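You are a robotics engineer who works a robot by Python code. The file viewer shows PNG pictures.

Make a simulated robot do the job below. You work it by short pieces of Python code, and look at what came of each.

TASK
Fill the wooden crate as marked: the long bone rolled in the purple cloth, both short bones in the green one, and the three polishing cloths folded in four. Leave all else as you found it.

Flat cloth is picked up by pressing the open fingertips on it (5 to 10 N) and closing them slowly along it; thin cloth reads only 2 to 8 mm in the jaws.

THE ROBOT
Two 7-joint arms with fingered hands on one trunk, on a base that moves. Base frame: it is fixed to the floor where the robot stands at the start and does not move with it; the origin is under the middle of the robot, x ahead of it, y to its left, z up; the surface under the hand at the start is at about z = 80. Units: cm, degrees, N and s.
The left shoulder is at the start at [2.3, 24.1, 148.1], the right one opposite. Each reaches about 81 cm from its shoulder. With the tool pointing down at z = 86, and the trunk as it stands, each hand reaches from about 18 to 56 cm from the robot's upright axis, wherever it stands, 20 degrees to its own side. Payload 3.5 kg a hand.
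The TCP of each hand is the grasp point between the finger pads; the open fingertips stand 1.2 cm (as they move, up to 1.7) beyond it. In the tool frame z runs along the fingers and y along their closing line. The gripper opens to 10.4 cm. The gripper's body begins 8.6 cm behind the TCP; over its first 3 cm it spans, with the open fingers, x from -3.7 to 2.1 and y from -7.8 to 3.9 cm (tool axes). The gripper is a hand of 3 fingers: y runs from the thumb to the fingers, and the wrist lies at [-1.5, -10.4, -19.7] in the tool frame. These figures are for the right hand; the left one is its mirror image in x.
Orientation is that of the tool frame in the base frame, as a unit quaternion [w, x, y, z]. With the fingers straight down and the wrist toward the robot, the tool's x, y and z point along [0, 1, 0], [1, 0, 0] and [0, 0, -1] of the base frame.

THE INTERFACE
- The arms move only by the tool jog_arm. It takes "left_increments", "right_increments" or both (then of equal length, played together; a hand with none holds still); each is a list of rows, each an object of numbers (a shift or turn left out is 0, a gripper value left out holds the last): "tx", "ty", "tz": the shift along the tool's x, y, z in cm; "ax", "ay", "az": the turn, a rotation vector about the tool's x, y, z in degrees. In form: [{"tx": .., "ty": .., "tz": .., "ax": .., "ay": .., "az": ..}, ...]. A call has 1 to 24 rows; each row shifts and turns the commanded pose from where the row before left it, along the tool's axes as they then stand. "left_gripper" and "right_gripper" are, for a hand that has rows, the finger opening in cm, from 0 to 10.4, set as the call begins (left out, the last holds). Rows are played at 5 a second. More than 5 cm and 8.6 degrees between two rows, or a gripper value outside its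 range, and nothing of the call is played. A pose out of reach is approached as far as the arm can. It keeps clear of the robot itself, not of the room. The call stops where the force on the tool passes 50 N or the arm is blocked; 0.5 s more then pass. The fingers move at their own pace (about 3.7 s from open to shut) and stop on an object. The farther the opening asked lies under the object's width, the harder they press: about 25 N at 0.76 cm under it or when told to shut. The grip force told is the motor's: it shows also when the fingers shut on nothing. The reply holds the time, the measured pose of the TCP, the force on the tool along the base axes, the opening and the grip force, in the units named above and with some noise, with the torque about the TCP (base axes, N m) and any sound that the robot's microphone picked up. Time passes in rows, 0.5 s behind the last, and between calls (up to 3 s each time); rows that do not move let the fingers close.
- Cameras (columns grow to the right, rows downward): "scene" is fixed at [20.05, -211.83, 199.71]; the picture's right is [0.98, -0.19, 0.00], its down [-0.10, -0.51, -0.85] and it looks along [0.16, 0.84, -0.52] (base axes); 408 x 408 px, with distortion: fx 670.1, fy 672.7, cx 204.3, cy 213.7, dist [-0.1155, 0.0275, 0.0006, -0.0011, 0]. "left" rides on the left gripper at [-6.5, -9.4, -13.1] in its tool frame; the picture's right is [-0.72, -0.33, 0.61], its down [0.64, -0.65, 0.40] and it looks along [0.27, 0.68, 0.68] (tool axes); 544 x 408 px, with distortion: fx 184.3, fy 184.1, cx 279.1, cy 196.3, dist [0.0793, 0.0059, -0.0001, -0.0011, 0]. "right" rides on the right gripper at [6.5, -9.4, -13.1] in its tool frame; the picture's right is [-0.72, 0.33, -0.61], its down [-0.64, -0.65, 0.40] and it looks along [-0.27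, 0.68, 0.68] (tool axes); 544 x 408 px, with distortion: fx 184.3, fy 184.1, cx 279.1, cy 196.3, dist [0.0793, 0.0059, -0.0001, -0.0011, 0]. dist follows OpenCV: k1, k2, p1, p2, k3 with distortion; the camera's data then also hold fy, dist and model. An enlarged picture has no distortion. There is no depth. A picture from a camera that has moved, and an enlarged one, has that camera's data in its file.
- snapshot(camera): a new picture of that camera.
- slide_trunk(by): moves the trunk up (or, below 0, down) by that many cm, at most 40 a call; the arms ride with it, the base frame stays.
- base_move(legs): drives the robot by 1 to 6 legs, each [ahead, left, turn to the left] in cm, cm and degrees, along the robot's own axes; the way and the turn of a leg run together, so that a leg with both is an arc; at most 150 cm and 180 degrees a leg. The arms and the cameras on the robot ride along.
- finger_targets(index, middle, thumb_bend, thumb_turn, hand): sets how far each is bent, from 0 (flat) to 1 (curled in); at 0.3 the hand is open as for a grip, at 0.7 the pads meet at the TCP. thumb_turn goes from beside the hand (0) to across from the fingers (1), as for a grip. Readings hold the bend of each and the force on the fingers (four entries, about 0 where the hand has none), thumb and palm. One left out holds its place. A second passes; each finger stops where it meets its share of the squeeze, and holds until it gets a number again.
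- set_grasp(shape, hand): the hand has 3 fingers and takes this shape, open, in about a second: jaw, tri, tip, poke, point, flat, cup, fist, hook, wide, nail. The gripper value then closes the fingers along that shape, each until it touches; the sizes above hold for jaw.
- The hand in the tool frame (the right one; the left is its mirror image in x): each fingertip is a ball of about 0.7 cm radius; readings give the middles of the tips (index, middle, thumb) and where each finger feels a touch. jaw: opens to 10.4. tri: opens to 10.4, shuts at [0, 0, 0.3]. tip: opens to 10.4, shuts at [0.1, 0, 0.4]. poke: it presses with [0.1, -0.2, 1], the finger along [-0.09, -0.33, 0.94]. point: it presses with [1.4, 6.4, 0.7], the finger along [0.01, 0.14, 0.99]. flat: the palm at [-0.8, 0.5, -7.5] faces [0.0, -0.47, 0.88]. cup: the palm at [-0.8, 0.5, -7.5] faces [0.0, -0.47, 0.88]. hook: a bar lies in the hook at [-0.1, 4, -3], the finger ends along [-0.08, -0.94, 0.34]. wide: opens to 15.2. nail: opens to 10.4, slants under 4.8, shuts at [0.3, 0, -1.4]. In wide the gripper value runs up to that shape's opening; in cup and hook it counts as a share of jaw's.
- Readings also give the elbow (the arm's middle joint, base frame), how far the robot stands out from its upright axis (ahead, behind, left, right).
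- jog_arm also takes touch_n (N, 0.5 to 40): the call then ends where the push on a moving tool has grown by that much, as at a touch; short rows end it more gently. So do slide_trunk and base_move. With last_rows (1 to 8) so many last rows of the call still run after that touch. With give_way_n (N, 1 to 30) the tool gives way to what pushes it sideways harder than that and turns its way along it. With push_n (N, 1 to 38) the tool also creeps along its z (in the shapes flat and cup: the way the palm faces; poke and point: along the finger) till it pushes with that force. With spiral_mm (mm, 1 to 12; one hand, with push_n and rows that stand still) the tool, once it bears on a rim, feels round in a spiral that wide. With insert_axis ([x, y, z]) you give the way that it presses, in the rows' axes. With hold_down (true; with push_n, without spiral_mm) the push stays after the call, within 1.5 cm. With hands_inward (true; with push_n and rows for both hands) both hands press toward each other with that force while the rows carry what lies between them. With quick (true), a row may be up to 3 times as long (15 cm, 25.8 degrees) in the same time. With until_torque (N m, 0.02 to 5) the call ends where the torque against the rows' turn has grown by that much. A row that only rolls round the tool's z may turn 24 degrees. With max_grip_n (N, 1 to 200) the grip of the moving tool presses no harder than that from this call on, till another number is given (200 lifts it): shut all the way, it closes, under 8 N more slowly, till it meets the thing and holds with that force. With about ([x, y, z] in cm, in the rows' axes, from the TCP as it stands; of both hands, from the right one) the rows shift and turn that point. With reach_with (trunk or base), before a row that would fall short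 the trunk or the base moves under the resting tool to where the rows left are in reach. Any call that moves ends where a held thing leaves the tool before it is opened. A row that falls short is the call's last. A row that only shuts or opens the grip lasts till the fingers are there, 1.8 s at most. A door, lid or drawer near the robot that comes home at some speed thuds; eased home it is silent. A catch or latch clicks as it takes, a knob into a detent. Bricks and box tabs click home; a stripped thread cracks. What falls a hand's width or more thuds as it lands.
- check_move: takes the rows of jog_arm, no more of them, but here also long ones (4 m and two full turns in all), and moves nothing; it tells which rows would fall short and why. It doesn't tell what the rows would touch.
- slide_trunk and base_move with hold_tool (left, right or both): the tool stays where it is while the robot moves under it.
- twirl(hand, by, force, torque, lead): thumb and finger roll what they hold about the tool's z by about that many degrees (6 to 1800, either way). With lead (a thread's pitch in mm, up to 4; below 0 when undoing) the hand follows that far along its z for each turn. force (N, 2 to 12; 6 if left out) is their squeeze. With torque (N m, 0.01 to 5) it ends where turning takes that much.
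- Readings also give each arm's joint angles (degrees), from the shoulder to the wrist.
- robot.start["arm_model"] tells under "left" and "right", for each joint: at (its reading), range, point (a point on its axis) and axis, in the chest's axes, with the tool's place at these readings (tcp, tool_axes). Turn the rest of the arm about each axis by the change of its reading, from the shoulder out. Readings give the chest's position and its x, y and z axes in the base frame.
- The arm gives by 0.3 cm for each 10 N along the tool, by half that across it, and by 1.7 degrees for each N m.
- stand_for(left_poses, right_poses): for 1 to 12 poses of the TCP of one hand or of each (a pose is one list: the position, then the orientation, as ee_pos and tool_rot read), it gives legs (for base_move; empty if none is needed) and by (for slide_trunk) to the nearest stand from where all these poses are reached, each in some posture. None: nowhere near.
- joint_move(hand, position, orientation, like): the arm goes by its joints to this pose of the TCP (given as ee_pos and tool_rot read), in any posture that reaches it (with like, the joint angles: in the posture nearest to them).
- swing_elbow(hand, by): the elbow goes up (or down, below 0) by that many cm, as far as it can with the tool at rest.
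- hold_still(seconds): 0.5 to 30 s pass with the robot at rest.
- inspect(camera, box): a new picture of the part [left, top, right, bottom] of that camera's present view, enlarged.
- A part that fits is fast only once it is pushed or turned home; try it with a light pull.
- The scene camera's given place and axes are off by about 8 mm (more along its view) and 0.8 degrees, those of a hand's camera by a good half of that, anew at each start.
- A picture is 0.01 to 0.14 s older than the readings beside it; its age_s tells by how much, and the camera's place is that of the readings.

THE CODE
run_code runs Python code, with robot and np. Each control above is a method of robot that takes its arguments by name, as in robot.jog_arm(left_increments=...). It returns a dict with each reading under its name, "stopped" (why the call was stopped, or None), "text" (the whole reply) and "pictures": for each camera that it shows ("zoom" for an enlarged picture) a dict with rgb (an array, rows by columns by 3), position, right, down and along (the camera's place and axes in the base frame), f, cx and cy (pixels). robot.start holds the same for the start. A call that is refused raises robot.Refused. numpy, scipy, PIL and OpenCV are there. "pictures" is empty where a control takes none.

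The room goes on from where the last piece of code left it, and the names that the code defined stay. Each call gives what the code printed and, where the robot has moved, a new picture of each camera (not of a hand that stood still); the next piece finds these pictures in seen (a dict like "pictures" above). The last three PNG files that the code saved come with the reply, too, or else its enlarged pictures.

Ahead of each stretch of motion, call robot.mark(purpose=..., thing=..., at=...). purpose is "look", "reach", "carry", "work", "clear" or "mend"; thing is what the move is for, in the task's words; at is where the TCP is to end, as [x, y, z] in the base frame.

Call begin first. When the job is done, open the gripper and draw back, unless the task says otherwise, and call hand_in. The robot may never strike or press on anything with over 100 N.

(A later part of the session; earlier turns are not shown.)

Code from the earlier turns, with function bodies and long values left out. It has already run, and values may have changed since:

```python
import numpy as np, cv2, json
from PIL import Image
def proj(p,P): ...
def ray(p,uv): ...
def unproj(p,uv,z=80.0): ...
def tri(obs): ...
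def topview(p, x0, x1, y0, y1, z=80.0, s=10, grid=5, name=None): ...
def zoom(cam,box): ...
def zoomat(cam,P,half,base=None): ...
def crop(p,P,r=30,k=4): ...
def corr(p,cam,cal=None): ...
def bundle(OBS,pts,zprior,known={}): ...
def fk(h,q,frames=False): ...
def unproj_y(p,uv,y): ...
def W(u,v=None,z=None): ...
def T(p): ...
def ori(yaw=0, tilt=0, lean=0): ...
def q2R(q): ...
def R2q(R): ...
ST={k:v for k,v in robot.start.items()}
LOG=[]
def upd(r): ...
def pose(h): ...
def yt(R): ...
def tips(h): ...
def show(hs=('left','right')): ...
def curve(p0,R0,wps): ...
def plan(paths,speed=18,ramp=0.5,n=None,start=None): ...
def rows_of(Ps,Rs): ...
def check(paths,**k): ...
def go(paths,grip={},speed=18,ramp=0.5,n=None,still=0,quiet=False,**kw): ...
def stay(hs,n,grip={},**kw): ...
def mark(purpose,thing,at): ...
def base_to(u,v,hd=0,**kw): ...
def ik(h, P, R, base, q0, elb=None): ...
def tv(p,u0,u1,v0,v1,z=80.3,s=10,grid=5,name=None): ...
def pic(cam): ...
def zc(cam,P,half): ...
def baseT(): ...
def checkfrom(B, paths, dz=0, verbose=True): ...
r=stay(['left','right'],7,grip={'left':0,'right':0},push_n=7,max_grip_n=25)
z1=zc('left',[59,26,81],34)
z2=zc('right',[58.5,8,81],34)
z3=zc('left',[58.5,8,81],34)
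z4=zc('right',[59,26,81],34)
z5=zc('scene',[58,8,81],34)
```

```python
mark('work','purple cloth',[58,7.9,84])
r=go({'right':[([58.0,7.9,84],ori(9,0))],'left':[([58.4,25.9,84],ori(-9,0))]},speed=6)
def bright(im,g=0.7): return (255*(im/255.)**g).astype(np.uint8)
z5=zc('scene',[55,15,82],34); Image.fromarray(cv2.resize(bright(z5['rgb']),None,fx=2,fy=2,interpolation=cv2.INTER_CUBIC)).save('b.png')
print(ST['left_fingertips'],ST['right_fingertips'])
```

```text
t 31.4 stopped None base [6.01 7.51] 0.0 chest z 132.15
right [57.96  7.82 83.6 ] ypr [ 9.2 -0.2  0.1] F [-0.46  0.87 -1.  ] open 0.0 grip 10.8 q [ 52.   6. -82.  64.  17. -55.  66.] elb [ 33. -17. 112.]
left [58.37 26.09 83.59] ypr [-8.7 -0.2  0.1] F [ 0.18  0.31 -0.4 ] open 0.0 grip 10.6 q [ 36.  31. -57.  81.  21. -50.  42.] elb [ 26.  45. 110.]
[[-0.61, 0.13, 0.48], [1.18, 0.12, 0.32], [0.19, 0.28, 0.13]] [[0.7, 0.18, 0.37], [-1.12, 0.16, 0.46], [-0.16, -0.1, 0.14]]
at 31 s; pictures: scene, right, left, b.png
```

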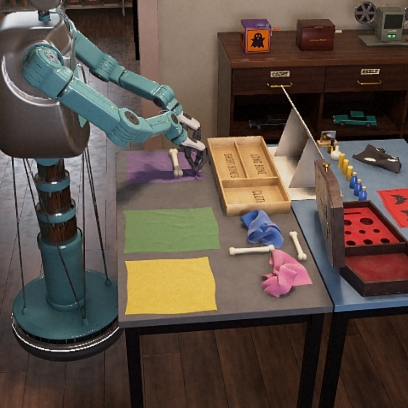

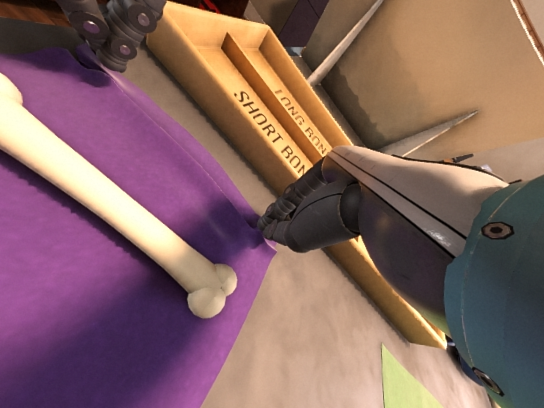

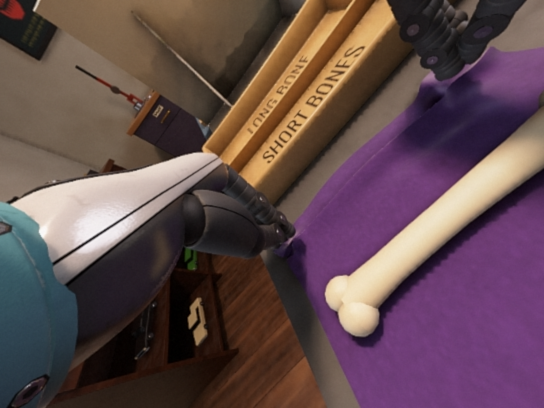

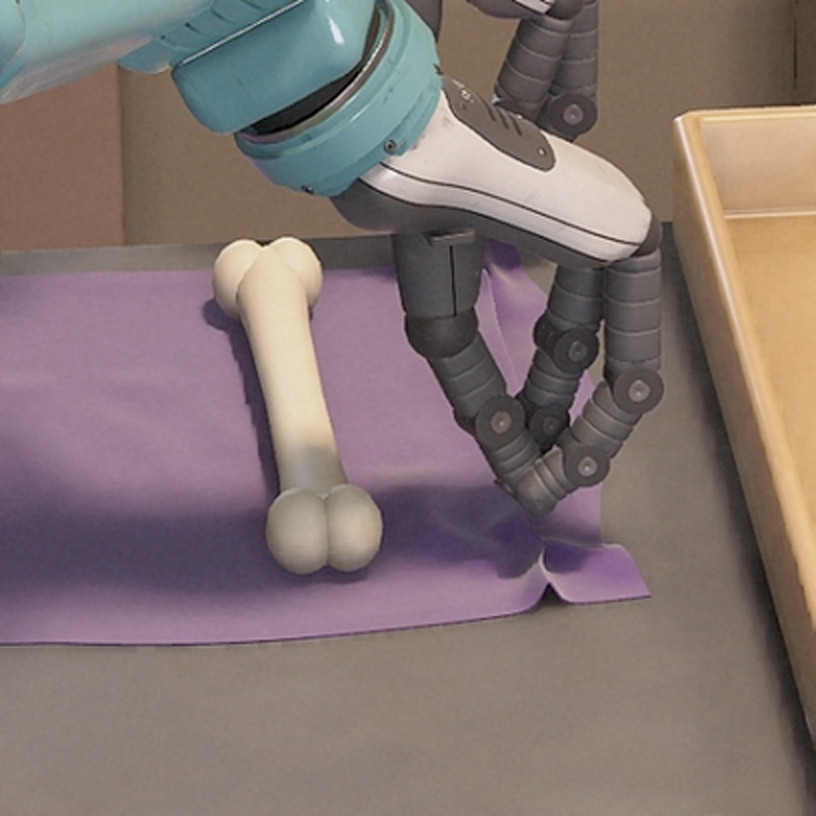

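```python
for L in LOG[-3:-2]: print(L['text'])
z3=zc('left',[58,9,80.5],50); z4=zc('right',[58,25,80.5],50); z1=zc('left',[59,26,80.5],50); z2=zc('right',[58.5,8,80.5],50)
Image.fromarray(bright(np.vstack([np.hstack([z1['rgb'][:408],z2['rgb'][:408]]),np.hstack([z3['rgb'][:408],z4['rgb'][:408]])]))).save('a.png')
pl=zc('left',[55,17,80.3],150);pr=zc('right',[55,17,80.3],150)
Image.fromarray(bright(np.hstack([tv(pl,42,68,0,34,s=16),tv(pr,42,68,0,34,s=16)]))).save('b.png')
```

```text
t: 26.6
left_ee_pos: [60.6, 21.78, 81.24]
left_tool_rot: [0.0, 0.784, 0.62, 0.001]
left_contact_force: [-0.9, 1.1, 7.1]
left_mean force: [-0.47, 0.63, 5.4]
left_torque: [0.0, 0.07, 0.01]
left_opening: 2.94
left_grasp_force: 0.0
left_shape: jaw
left_bend: [0.59, 0.59, 0.59, 1.0]
left_finger forces: [0.0, 0.1, 0.1, 0.0, 3.5, 0.1]
left_fingertips: [[-0.6, 2.11, 0.38], [1.12, 2.22, 0.41], [-0.03, -2.32, 0.27]]
left_touch: [-, -, [-0.33, -2.51, 1.17]]
left_joint angles: [36.8, 28.2, -58.4, 73.6, 20.6, -44.4, 40.5]
left_elbow: [29.6, 41.6, 109.8]
right_ee_pos: [58.84, 3.78, 81.22]
right_tool_rot: [0.001, 0.677, 0.736, 0.003]
right_contact_force: [-0.8, -0.4, 7.3]
right_mean force: [-0.65, -0.25, 5.39]
right_torque: [0.01, 0.14, 0.03]
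right_opening: 2.9
right_grasp_force: 0.0
right_shape: jaw
right_bend: [0.59, 0.59, 0.59, 1.0]
right_finger forces: [0.0, 0.1, 0.1, 0.1, 2.5, 0.1]
right_fingertips: [[0.5, 2.09, 0.36], [-1.14, 2.09, 0.43], [-0.1, -2.39, 0.33]]
right_touch: [-, -, [0.29, -2.58, 1.22]]
right_joint angles: [50.8, 3.3, -83.6, 56.1, 15.5, -49.7, 67.4]
right_elbow: [31.4, -17.8, 111.9]
left joints allow a turn about the tool's z of: [30.0, -90.0]
right joints allow a turn about the tool's z of: [40.0, -30.0]
trunk travel left (down, up): [-41.5, 33.9]
robot x, y, heading: [6.52, 7.07, -4.0]
stands out: [59.0, 24.0, 44.0, 30.0]
chest position: [8.34, 6.81, 132.16]
chest axes: [[0.9962, -0.0701, -0.0526], [0.0702, 0.9975, 0.0001], [0.0525, -0.0038, 0.9986]]
at 32 s; pictures: a.png, b.png
```

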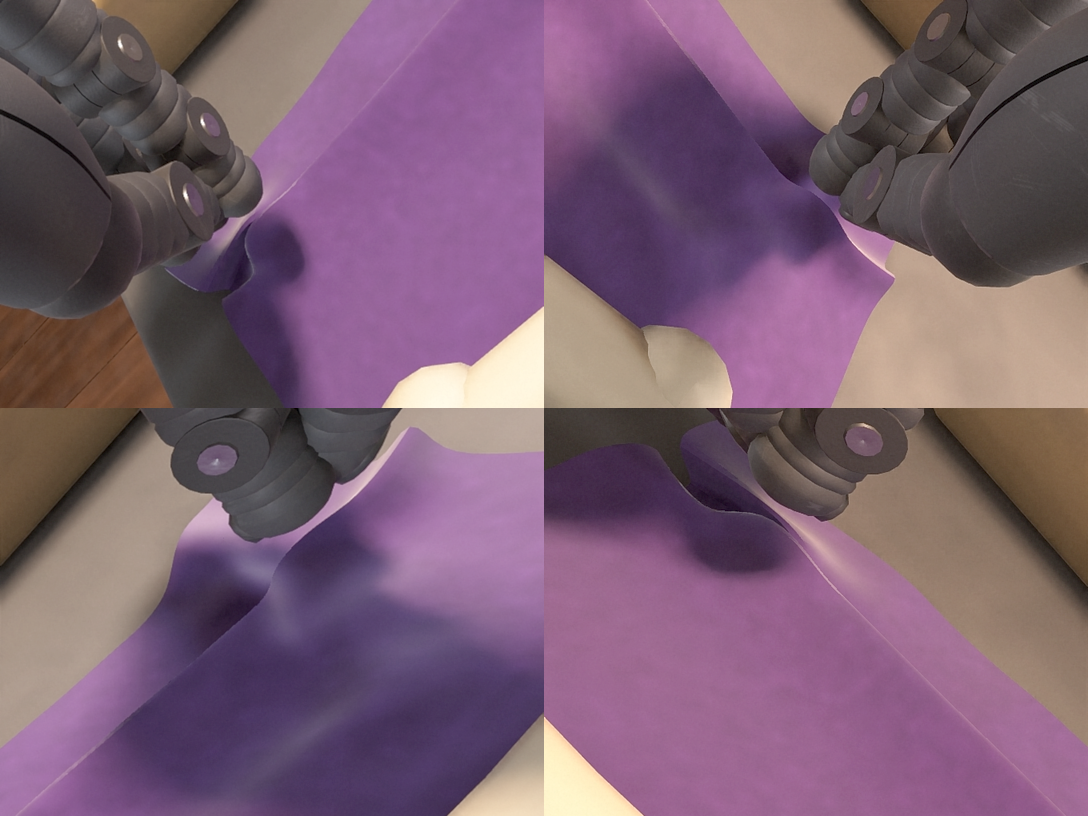

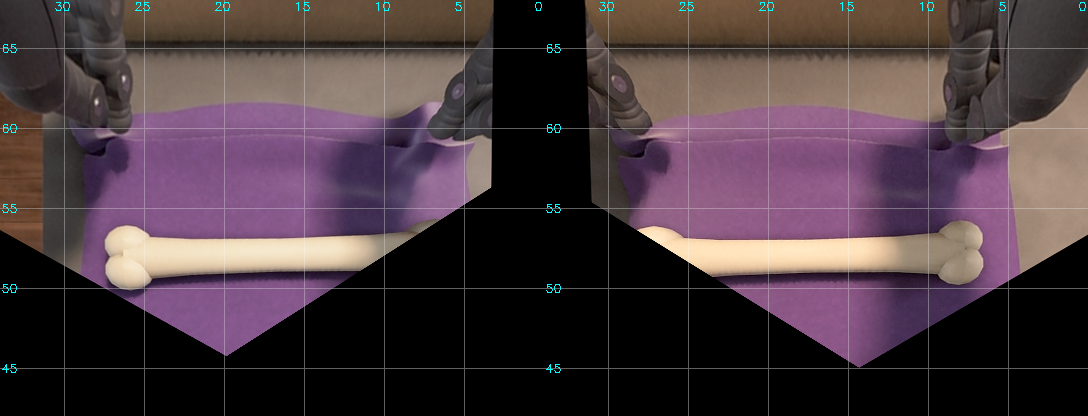

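```python
mark('mend','purple cloth',[58.5,8.2,81.2])
r=go({'right':[([58.4,8.2,83.2],ori(7,-1.5))],'left':[([58.4,25.7,83.2],ori(-7,-1.5))]},grip={'left':5.2,'right':5.2},n=3,quiet=True)
r=go({'right':[([58.5,8.2,81.45],ori(7,-1.5))],'left':[([58.4,25.7,81.45],ori(-7,-1.5))]},speed=5,ramp=0.3,quiet=True)
r=stay(['left','right'],5,push_n=7)
print(tips('left'),tips('right'),ST['left_finger forces'],ST['right_finger forces'])
zA=zc('scene',[57,8,81],34)
r=stay(['left','right'],5,grip={'left':1.3,'right':1.3},push_n=7,max_grip_n=15)
print(tips('left'),tips('right'),ST['left_finger forces'],ST['right_finger forces'])
zB=zc('scene',[57,8,81],34)
Image.fromarray(bright(np.hstack([crop(zA,W(57,8,81.5),r=100,k=3)[0],crop(zB,W(57,8,81.5),r=100,k=3)[0]]))).save('b.png')
z3=zc('left',[58,9,80.5],50); z4=zc('right',[58,25,80.5],50); z1=zc('left',[59,26,80.5],50); z2=zc('right',[58.5,8,80.5],50)
Image.fromarray(bright(np.vstack([np.hstack([z1['rgb'][:408],z2['rgb'][:408]]),np.hstack([z3['rgb'][:408],z4['rgb'][:408]])]))).save('a.png')
```

```text
t 35.6 stopped None base [6.01 7.51] 0.0 chest z 132.16
left [58.46 25.64 81.24] ypr [-6.9 -0.8 -0.4] F [0.14 0.91 7.3 ] open 5.22 grip 0.1 q [ 36.  28. -57.  74.  19. -47.  43.] elb [ 26.  43. 110.]
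right [58.54  8.29 81.25] ypr [ 7.  -1.1 -0.2] F [-1.44 -2.31  8.1 ] open 5.22 grip 0.1 q [ 51.   1. -82.  53.  16. -51.  66.] elb [ 33. -14. 112.]
[[61.6  24.62 80.78]
 [61.85 26.34 80.82]
 [55.07 26.14 81.04]] [[61.66  9.3  80.84]
 [61.94  7.54 80.83]
 [55.13  7.84 80.96]] [1.7, 5.2, 0.0, 0.0, 0.0, 0.0] [7.7, 1.7, 0.0, 0.0, 0.0, 0.1]
t 37.9 stopped None base [6.01 7.51] 0.0 chest z 132.16
left [58.48 25.65 81.13] ypr [-6.9 -1.1 -0.4] F [ 0.9  -0.04  8.1 ] open 0.78 grip 0.8 q [ 36.  27. -57.  74.  20. -47.  42.] elb [ 26.  43. 110.]
right [58.57  8.31 81.08] ypr [ 7.1 -1.5 -0.2] F [ 0.43 -0.47  8.  ] open 0.97 grip 1.1 q [ 51.   1. -82.  52.  17. -51.  66.] elb [ 33. -14. 112.]
[[59.14 24.97 80.76]
 [59.52 26.68 80.8 ]
 [57.48 25.77 80.95]] [[59.24  8.88 80.78]
 [59.61  7.33 80.74]
 [57.6   8.23 80.91]] [2.7, 2.7, 0.0, 0.0, 0.1, 0.0] [2.4, 2.6, 0.0, 0.0, 1.1, 0.0]
at 38 s; pictures: scene, right, left, b.png, a.png
```

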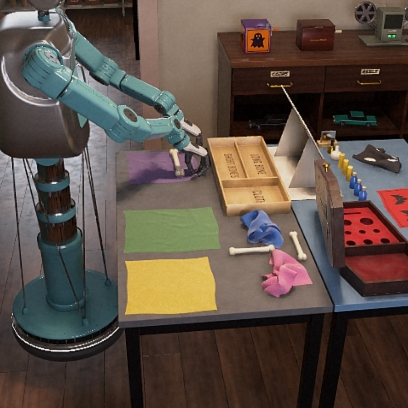

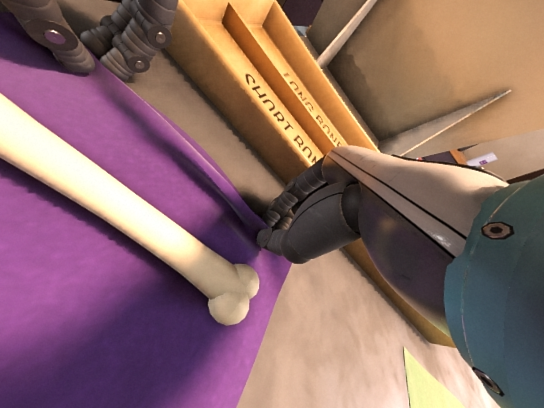

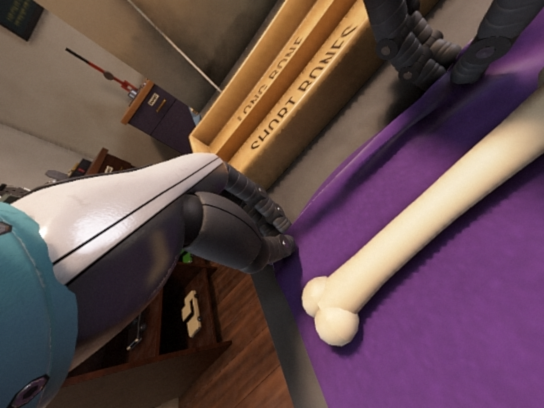

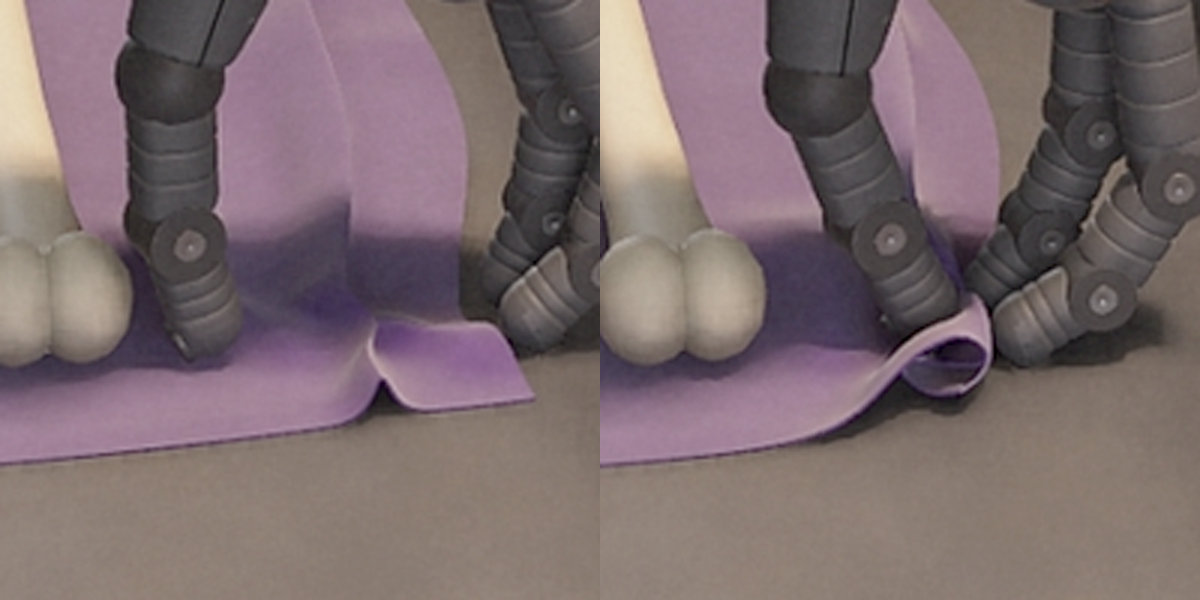

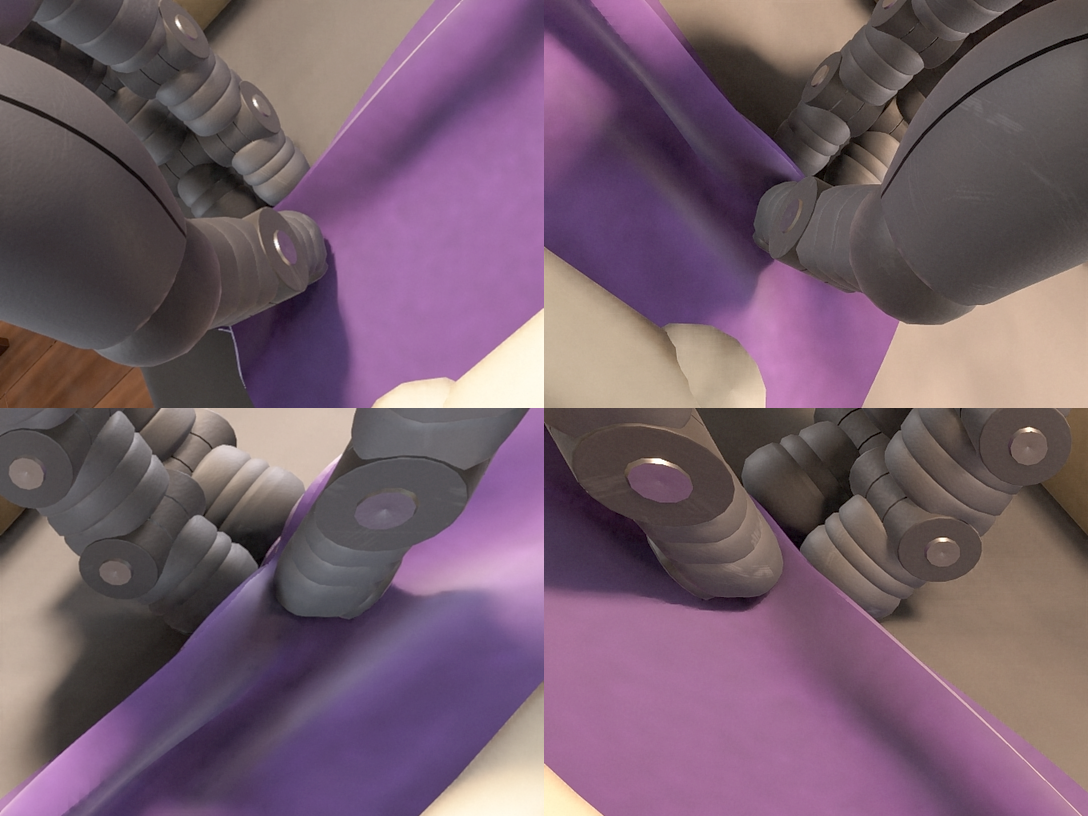

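```python
mark('work','purple cloth',[58.5,8.3,81.1])
r=stay(['left','right'],4,grip={'left':0,'right':0},push_n=7,max_grip_n=10)
print(ST['left_fingertips'],ST['right_fingertips'],ST['left_finger forces'],ST['right_finger forces'])
zA=zc('scene',[57,8,81],34)
Image.fromarray(bright(np.hstack([crop(zA,W(57,8,81.5),r=100,k=3)[0],crop(zB,W(57,8,81.5),r=100,k=3)[0]]))).save('b.png')
def quad(ps,name='a.png'):
    ims=[p['rgb'][:408] for p in ps]; w=max(i.shape[1] for i in ims)
    ims=[np.pad(i,((0,408-i.shape[0]),(0,w-i.shape[1]),(0,0))) for i in ims]
    if len(ims)%2: ims.append(ims[0]*0)
    Image.fromarray(bright(np.vstack([np.hstack(ims[i:i+2]) for i in range(0,len(ims),2)]))).save(name)
quad([zc('left',[59,26,80.5],40),zc('right',[58.5,8,80.5],40),zc('left',[58,9,80.5],40),zc('right',[58,25,80.5],40)])
```

```text
t 39.3 stopped None base [6.01 7.51] 0.0 chest z 132.16
left [58.49 25.61 81.16] ypr [-6.9 -1.1 -0.4] F [-0.09 -0.11  7.5 ] open 0.3 grip 10.1 q [ 36.  27. -57.  74.  20. -47.  42.] elb [ 26.  43. 110.]
right [58.62  8.3  81.06] ypr [ 7.1 -1.5 -0.1] F [ 0.54 -0.56  7.8 ] open 0.74 grip 10.2 q [ 51.   1. -82.  52.  17. -50.  66.] elb [ 33. -14. 112.]
[[-0.66, 0.61, 0.36], [1.07, 0.44, 0.23], [0.06, -0.79, 0.22]] [[0.57, 0.63, 0.19], [-1.1, 0.56, 0.23], [0.05, -0.81, 0.09]] [5.5, 0.0, 0.0, 0.0, 0.1, 0.0] [7.2, 0.1, 0.0, 0.0, 0.0, 0.0]
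at 39 s; pictures: scene, left, b.png, a.png
```

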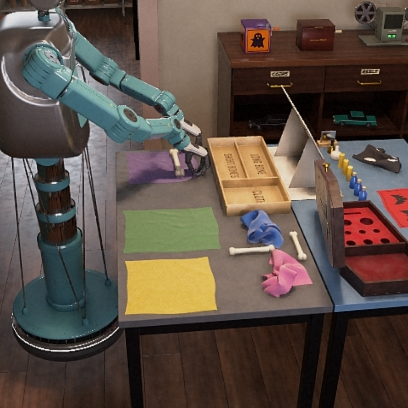

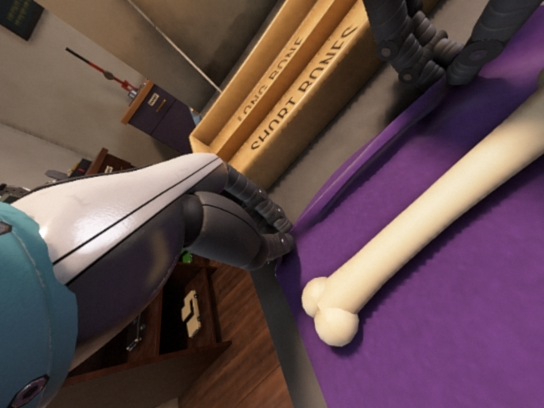

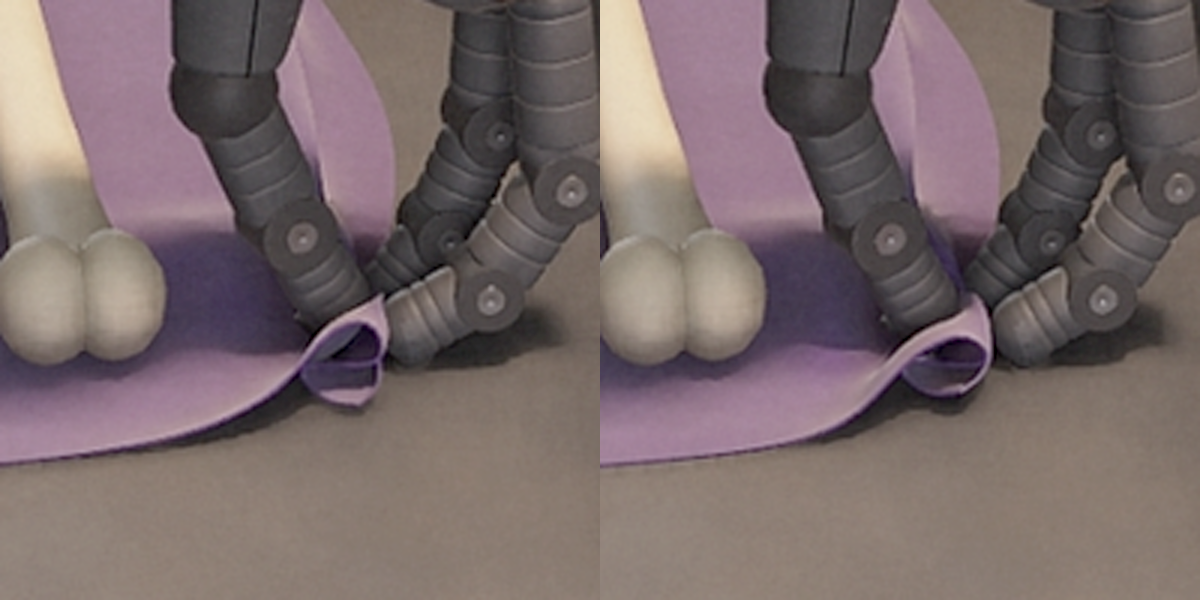

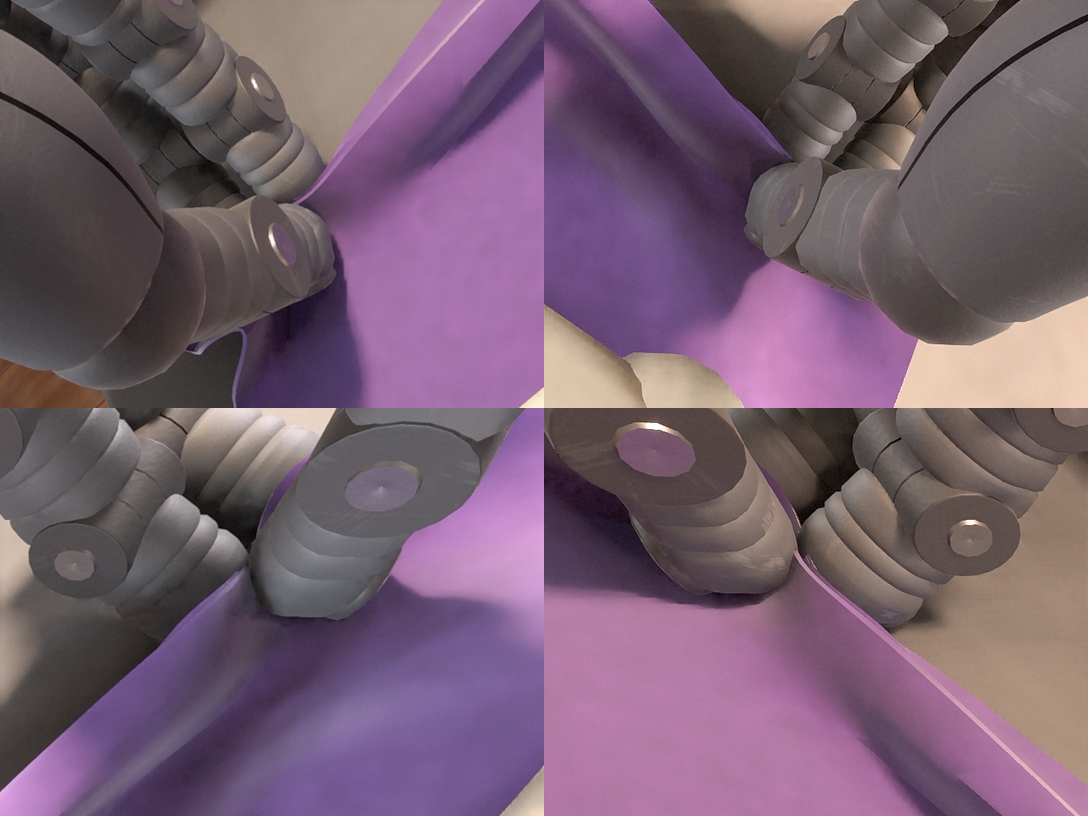

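```python
def go(paths,grip={},speed=18,ramp=0.5,n=None,still=0,quiet=False,sunk=0,**kw):
    # sunk: how far the commanded pose lies under the measured one after a press
    st={h:(pose(h)[0]-[0,0,sunk],pose(h)[1]) for h in paths}
    pl=plan(paths,speed,ramp,n,st); rows={h:rows_of(*v)+[{'tz':0.0}]*still for h,v in pl.items()}
    N=len(next(iter(rows.values()))); parts=int(np.ceil(N/24)); idx=np.linspace(0,N,parts+1).round().astype(int)
    for j in range(parts):
        a={h+'_increments':r[idx[j]:idx[j+1]] for h,r in rows.items()}
        if j==0: a.update({h+'_gripper':float(g) for h,g in grip.items()})
        r=upd(robot.jog_arm(**a,**kw))
        if r['stopped']: break
    if not quiet or r['stopped']: show(list(paths))
    return r
def side(P,r=130,k=3,name='b.png',half=34):
    z=zc('scene',P,half); Image.fromarray(bright(crop(z,W(P),r=r,k=k)[0])).save(name); return z
mark('work','purple cloth',[50.3,8.3,83.7])
arc=[(57.9,83.3,2),(55.3,85.0,10),(52.4,85.0,18),(50.3,83.8,24)]
r=go({'right':[([u,8.3,z],ori(7,t)) for u,z,t in arc],'left':[([u,25.6,z],ori(-7,t)) for u,z,t in arc]},speed=8,sunk=0.4)
side([52,12,82]);
quad([zc('left',[51,24,82],70),zc('right',[51,10,82],70),zc('left',[51,9,82],70),zc('right',[51,25,82],70)])
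```

```text
t 42.4 stopped None base [6.01 7.51] 0.0 chest z 132.12
right [50.14  8.37 84.01] ypr [ 7.2 23.8 -0. ] F [1.55 0.81 4.8 ] open 0.18 grip 9.7 q [ 37.  14. -90.  86. -29. -68.  95.] elb [ 27. -21. 107.]
left [50.19 25.62 83.85] ypr [-6.9 23.4  0. ] F [0.03 1.   0.9 ] open 0.28 grip 9.4 q [  6.  35. -46. 101. -31. -39.  72.] elb [ 13.  47. 106.]
at 43 s; pictures: scene, right, left, b.png, a.png
```

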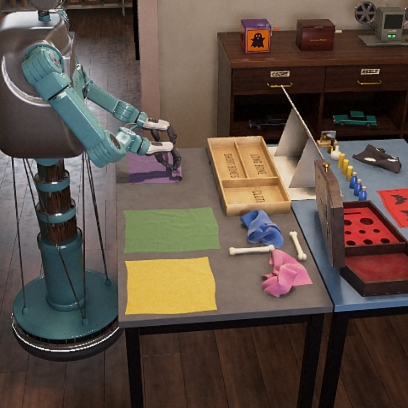

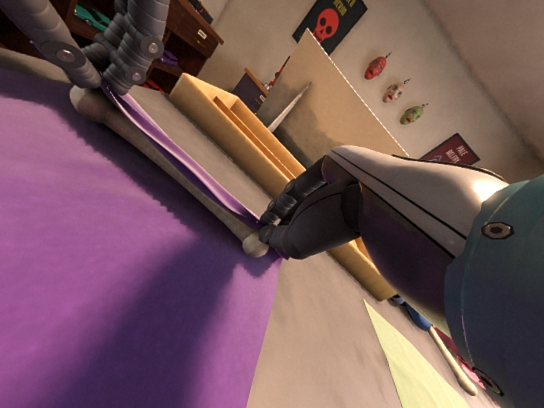

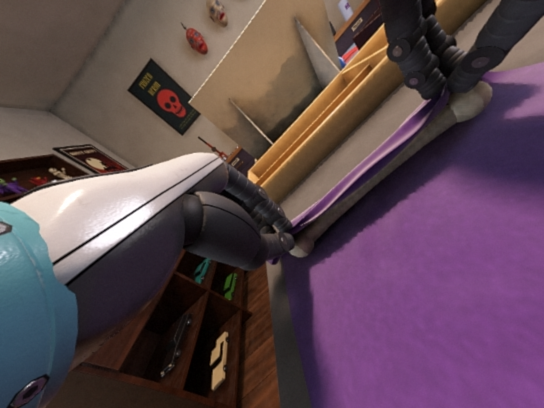

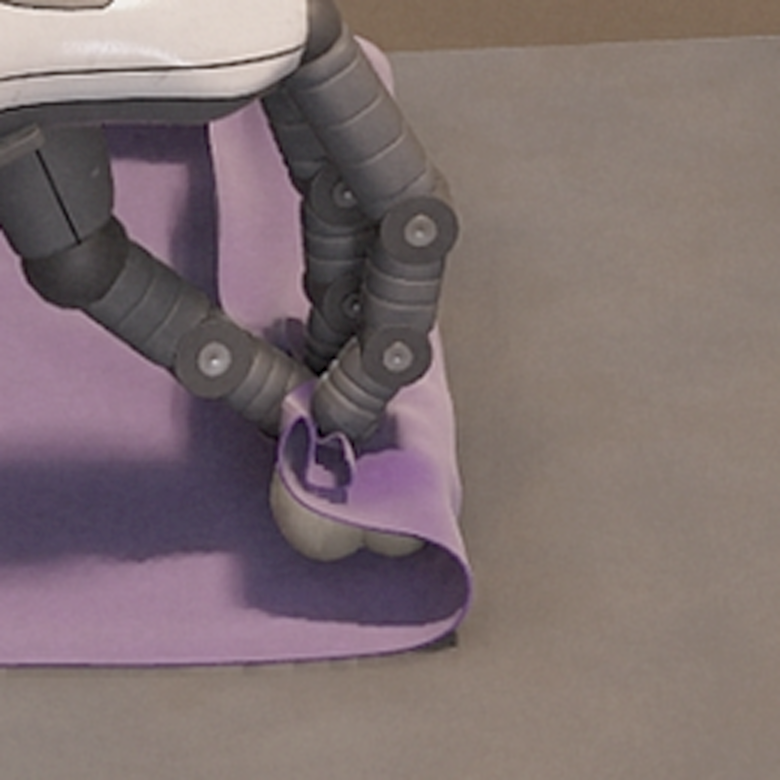

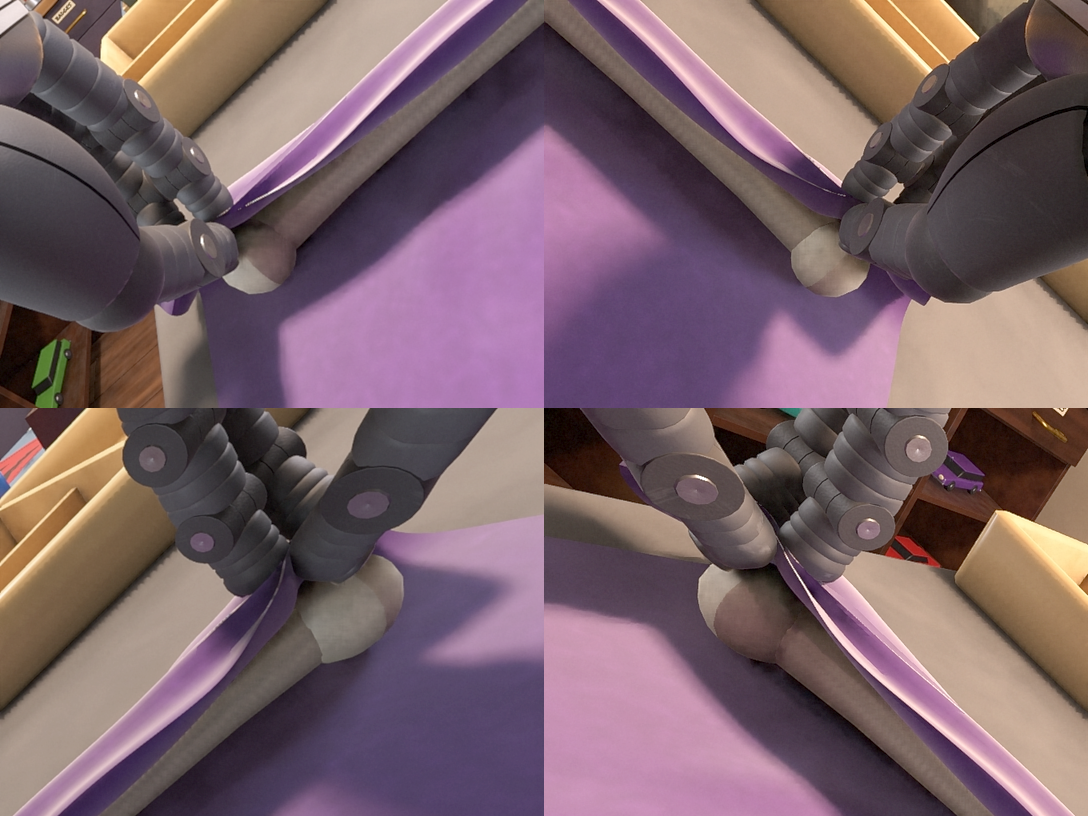

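```python
zs=zc('scene',[45,15,80],44)
Image.fromarray(bright(np.hstack([tv(zs,25,66,-2,34,s=14),tv(zs,25,66,-2,34,z=81.3,s=14)]))).save('a.png')
Image.fromarray(cv2.resize(bright(zs['rgb']),None,fx=2,fy=2,interpolation=cv2.INTER_CUBIC)).save('b.png')
pl=pic('left');pr=pic('right')
print(T(tri([(pl,(302,244)),(pr,(89,104))])[0]),T(tri([(pl,(470,100)),(pr,(255,244))])[0]))
print(ST['left_fingertips'],ST['right_fingertips'],ST['left_finger forces'],ST['right_finger forces'])
```

```text
[49.76 25.21 81.85] [49.69  8.65 81.91]
[[-0.66, 0.69, 0.4], [1.07, 0.44, 0.23], [0.0, -0.66, 0.26]] [[0.58, 0.63, 0.36], [-1.08, 0.39, 0.29], [0.01, -0.54, 0.21]] [0.0, 0.0, 0.0, 0.0, 0.1, 0.1] [0.0, 0.0, 0.1, 0.1, 0.0, 0.0]
at 47 s; pictures: a.png, b.png
```

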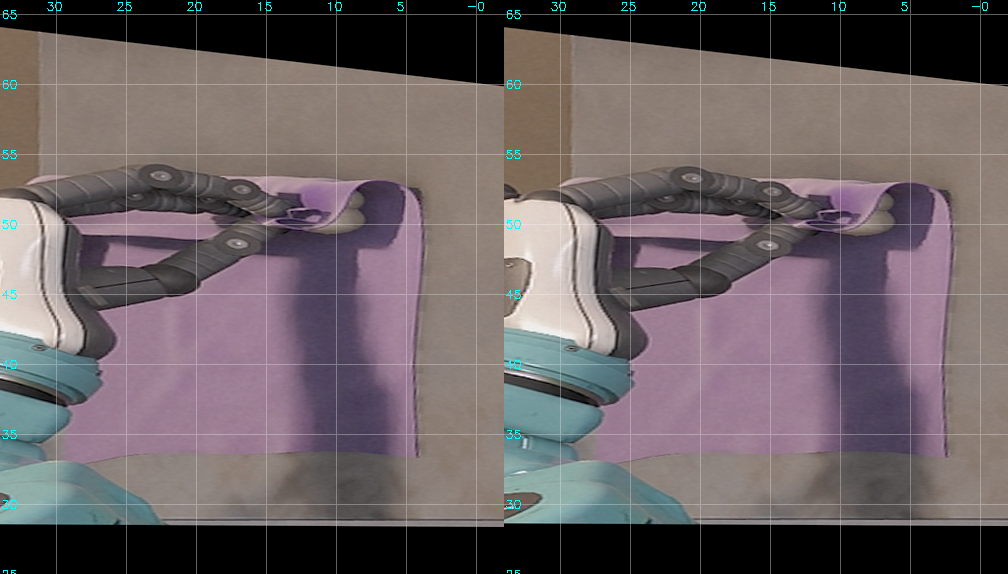

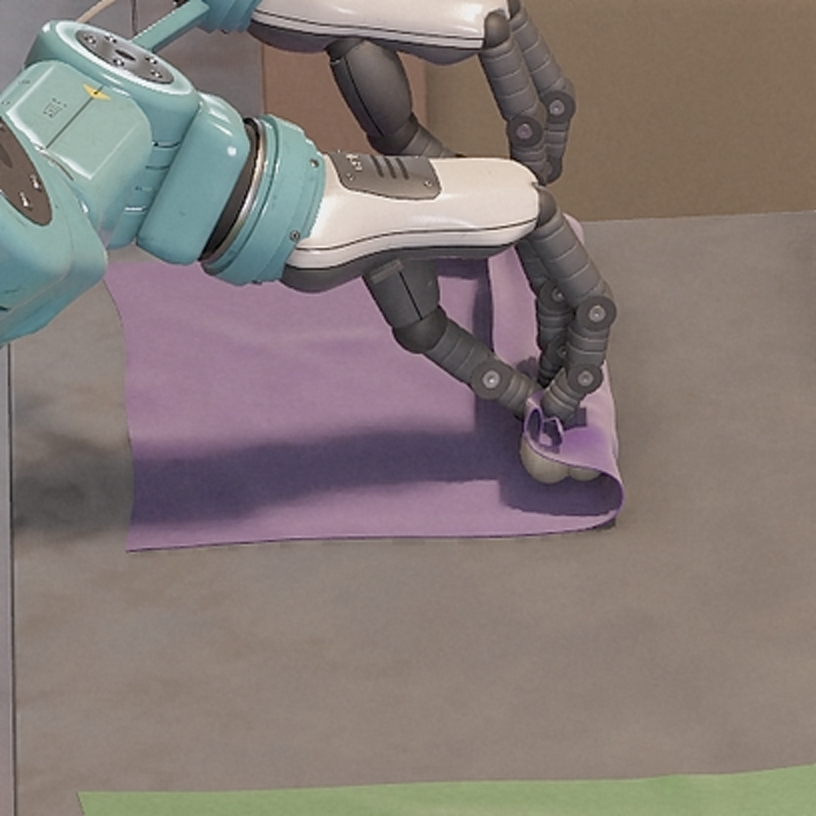

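```python
mark('work','purple cloth',[46.3,8.3,83.0])
arc=[(48.8,84.6,25),(47.1,84.1,26),(46.2,82.9,27)]
r=go({'right':[([u,8.3,z+0.1],ori(7,t)) for u,z,t in arc],'left':[([u,25.6,z],ori(-7,t)) for u,z,t in arc]},speed=5)
side([48,12,82]);
quad([zc('left',[47,24,82],70),zc('right',[47,10,82],70),zc('left',[47,9,82],70),zc('right',[47,25,82],70)])
```

```text
t 48.6 stopped None base [6.   7.51] 0.0 chest z 132.12
right [46.11  8.26 82.92] ypr [ 6.7 26.8 -0.1] F [ 1.3  -0.01  3.2 ] open 0.16 grip 9.5 q [ 32.  14. -93.  88. -37. -73.  99.] elb [ 24. -21. 106.]
left [46.13 25.63 82.94] ypr [-7.  26.9  0.1] F [0.3  1.42 1.1 ] open 0.28 grip 9.4 q [ -4.  34. -42. 103. -47. -36.  80.] elb [  9.  47. 106.]
at 49 s; pictures: scene, right, left, b.png, a.png
```

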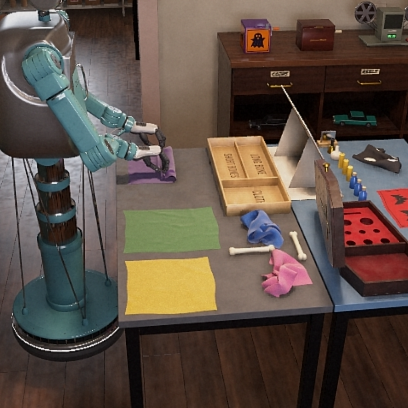

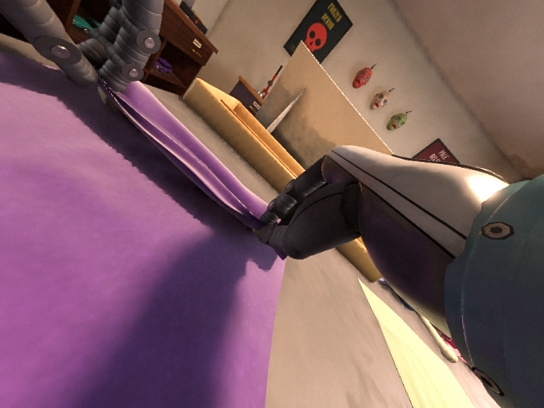

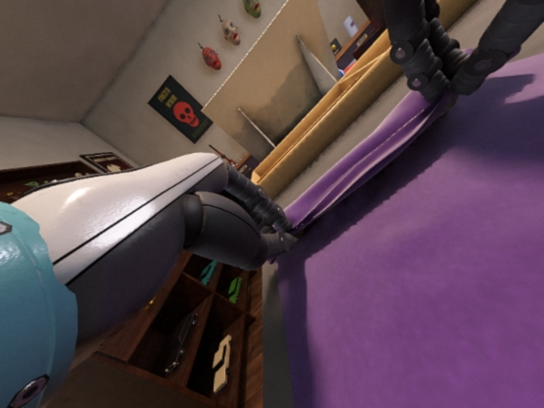

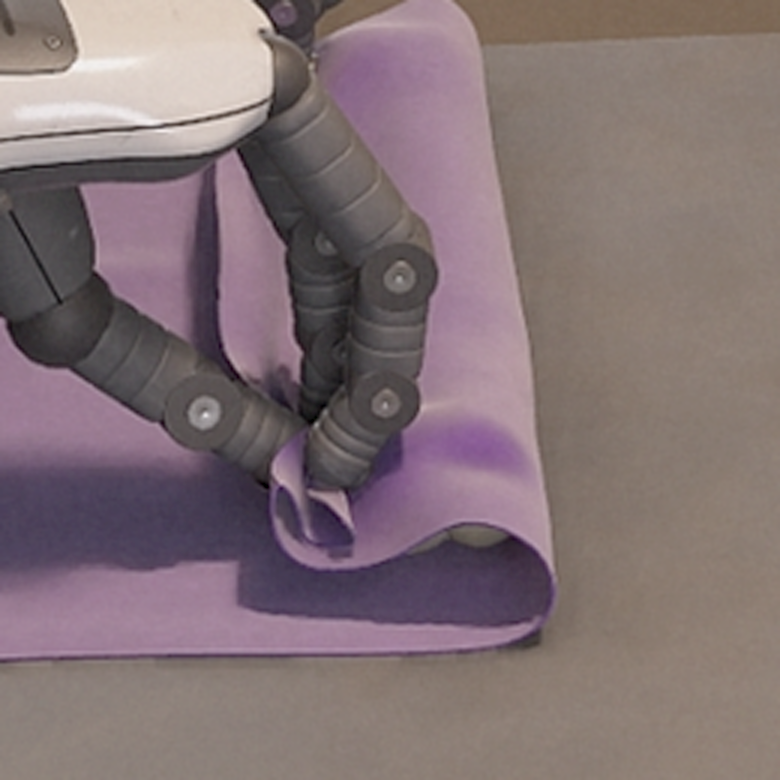

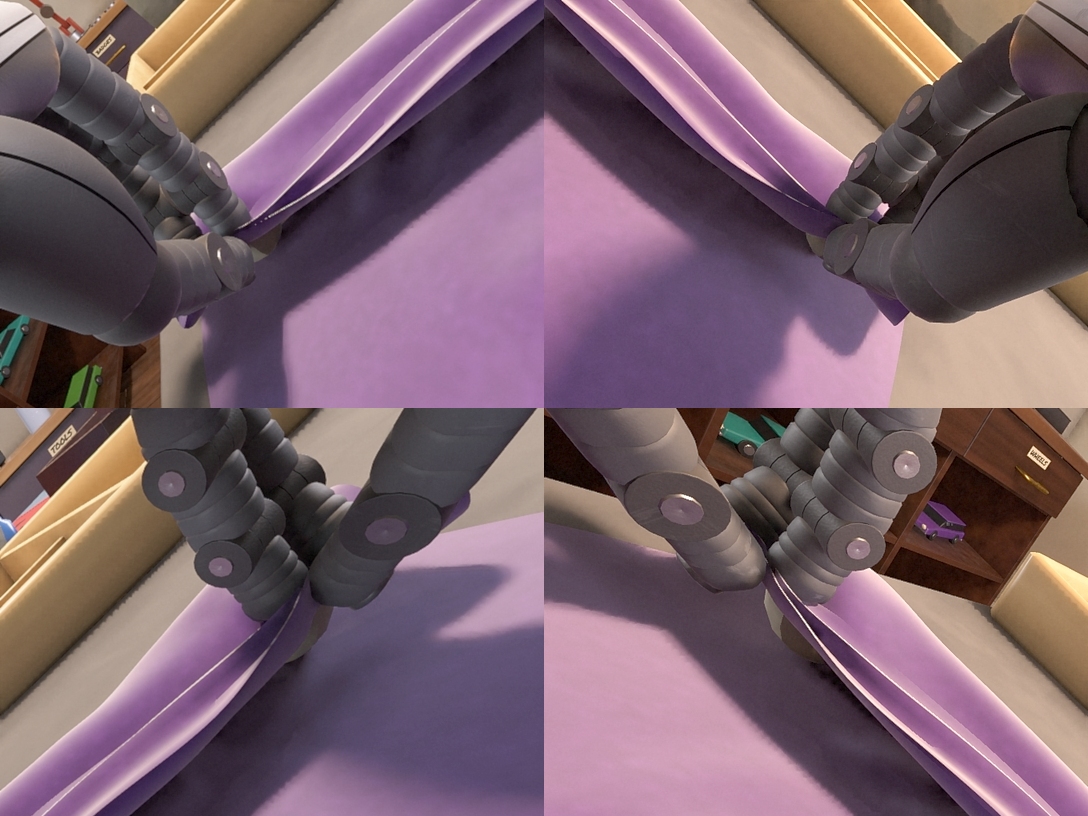

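```python
mark('clear','purple cloth',[45.5,8.3,88])
r=go({'right':[([45.3,8.3,82.8],None)],'left':[([45.3,25.6,82.7],None)]},grip={'left':2.2,'right':2.2},n=4,ramp=0,quiet=True)
r=go({'right':[([44.2,8.0,86.5],None),([44,-2,95],ori(5,22)),([44,-16,103],ori(0,18))],
      'left':[([44.2,25.6,86.5],None),([47,22,89],ori(-4,28)),([49.3,17.0,88],ori(0,28))]},speed=16)
mark('reach','purple cloth',[49.3,17,77])
r=upd(robot.set_grasp(shape='flat',hand='left')); print(r['text'][:900]); print(tips('left'))
side([48,14,84],r=200,k=2);
quad([zc('left',[47,17,82],120),zc('right',[47,17,82],70)])
```

```text
t 52.7 stopped None base [6.01 7.51] 0.0 chest z 132.04
right [ 44.09 -13.14 101.46] ypr [ 1.1 19.   0.4] F [1.12 1.18 0.1 ] open 2.28 grip 0.0 q [ 43.  62. -79. 144.  -7. -79.  86.] elb [ 21. -42. 120.]
left [48.97 17.78 88.4 ] ypr [-0.7 28.1 -0.1] F [-0.   1.5  1.1] open 2.21 grip 0.0 q [  3.  21. -47. 107. -44. -54.  68.] elb [ 12.  40. 103.]
t: 53.6
left_ee_pos: [50.11, 14.32, 88.43]
left_tool_rot: [0.179, 0.713, 0.657, 0.165]
left_contact_force: [0.4, 1.6, 1.0]
left_torque: [-0.07, 0.16, -0.15]
left_opening: 9.59
left_grasp_force: 0.1
left_shape: flat
left_bend: [0.05, 0.01, 0.33, 0.11]
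left_finger forces: [0.1, 0.1, 0.0, 0.0, 0.1, 0.0]
left_fingertips: [[-1.17, 9.1, -1.96], [1.18, 10.37, -1.66], [-4.58, 5.37, -4.62]]
left_joint angles: [2.8, 21.0, -47.1, 107.3, -43.6, -54.0, 68.3]
left_elbow: [14.6, 39.3, 103.0]
right_ee_pos: [43.07, -16.15, 101.45]
right_tool_rot: [0.117, 0.714, 0.68, 0.116]
right_contact_force: [0.9, 0.8, 0.4]
right_torque: [-0.1, 0.16, -0.08]
right_opening: 2.28
right_grasp_force: 0.0
right_shape: jaw
right_bend: [0.61, 0.62, 0.61, 1.0]
right_finger forces: [0.0, 0.0, 0.0, 0.0, 0.1, 0.0]
right_fingertips: [[0.69, 1.75, 0.42], [-1.09, 1.77, 0.32], [-0.06, -1.91, 0.28]]
right_joint angles: [42.7, 62.2, -7
[[56.07 16.53 94.46]
 [57.36 18.86 94.79]
 [51.48 13.17 95.04]]
at 54 s; pictures: scene, right, left, b.png, a.png
```

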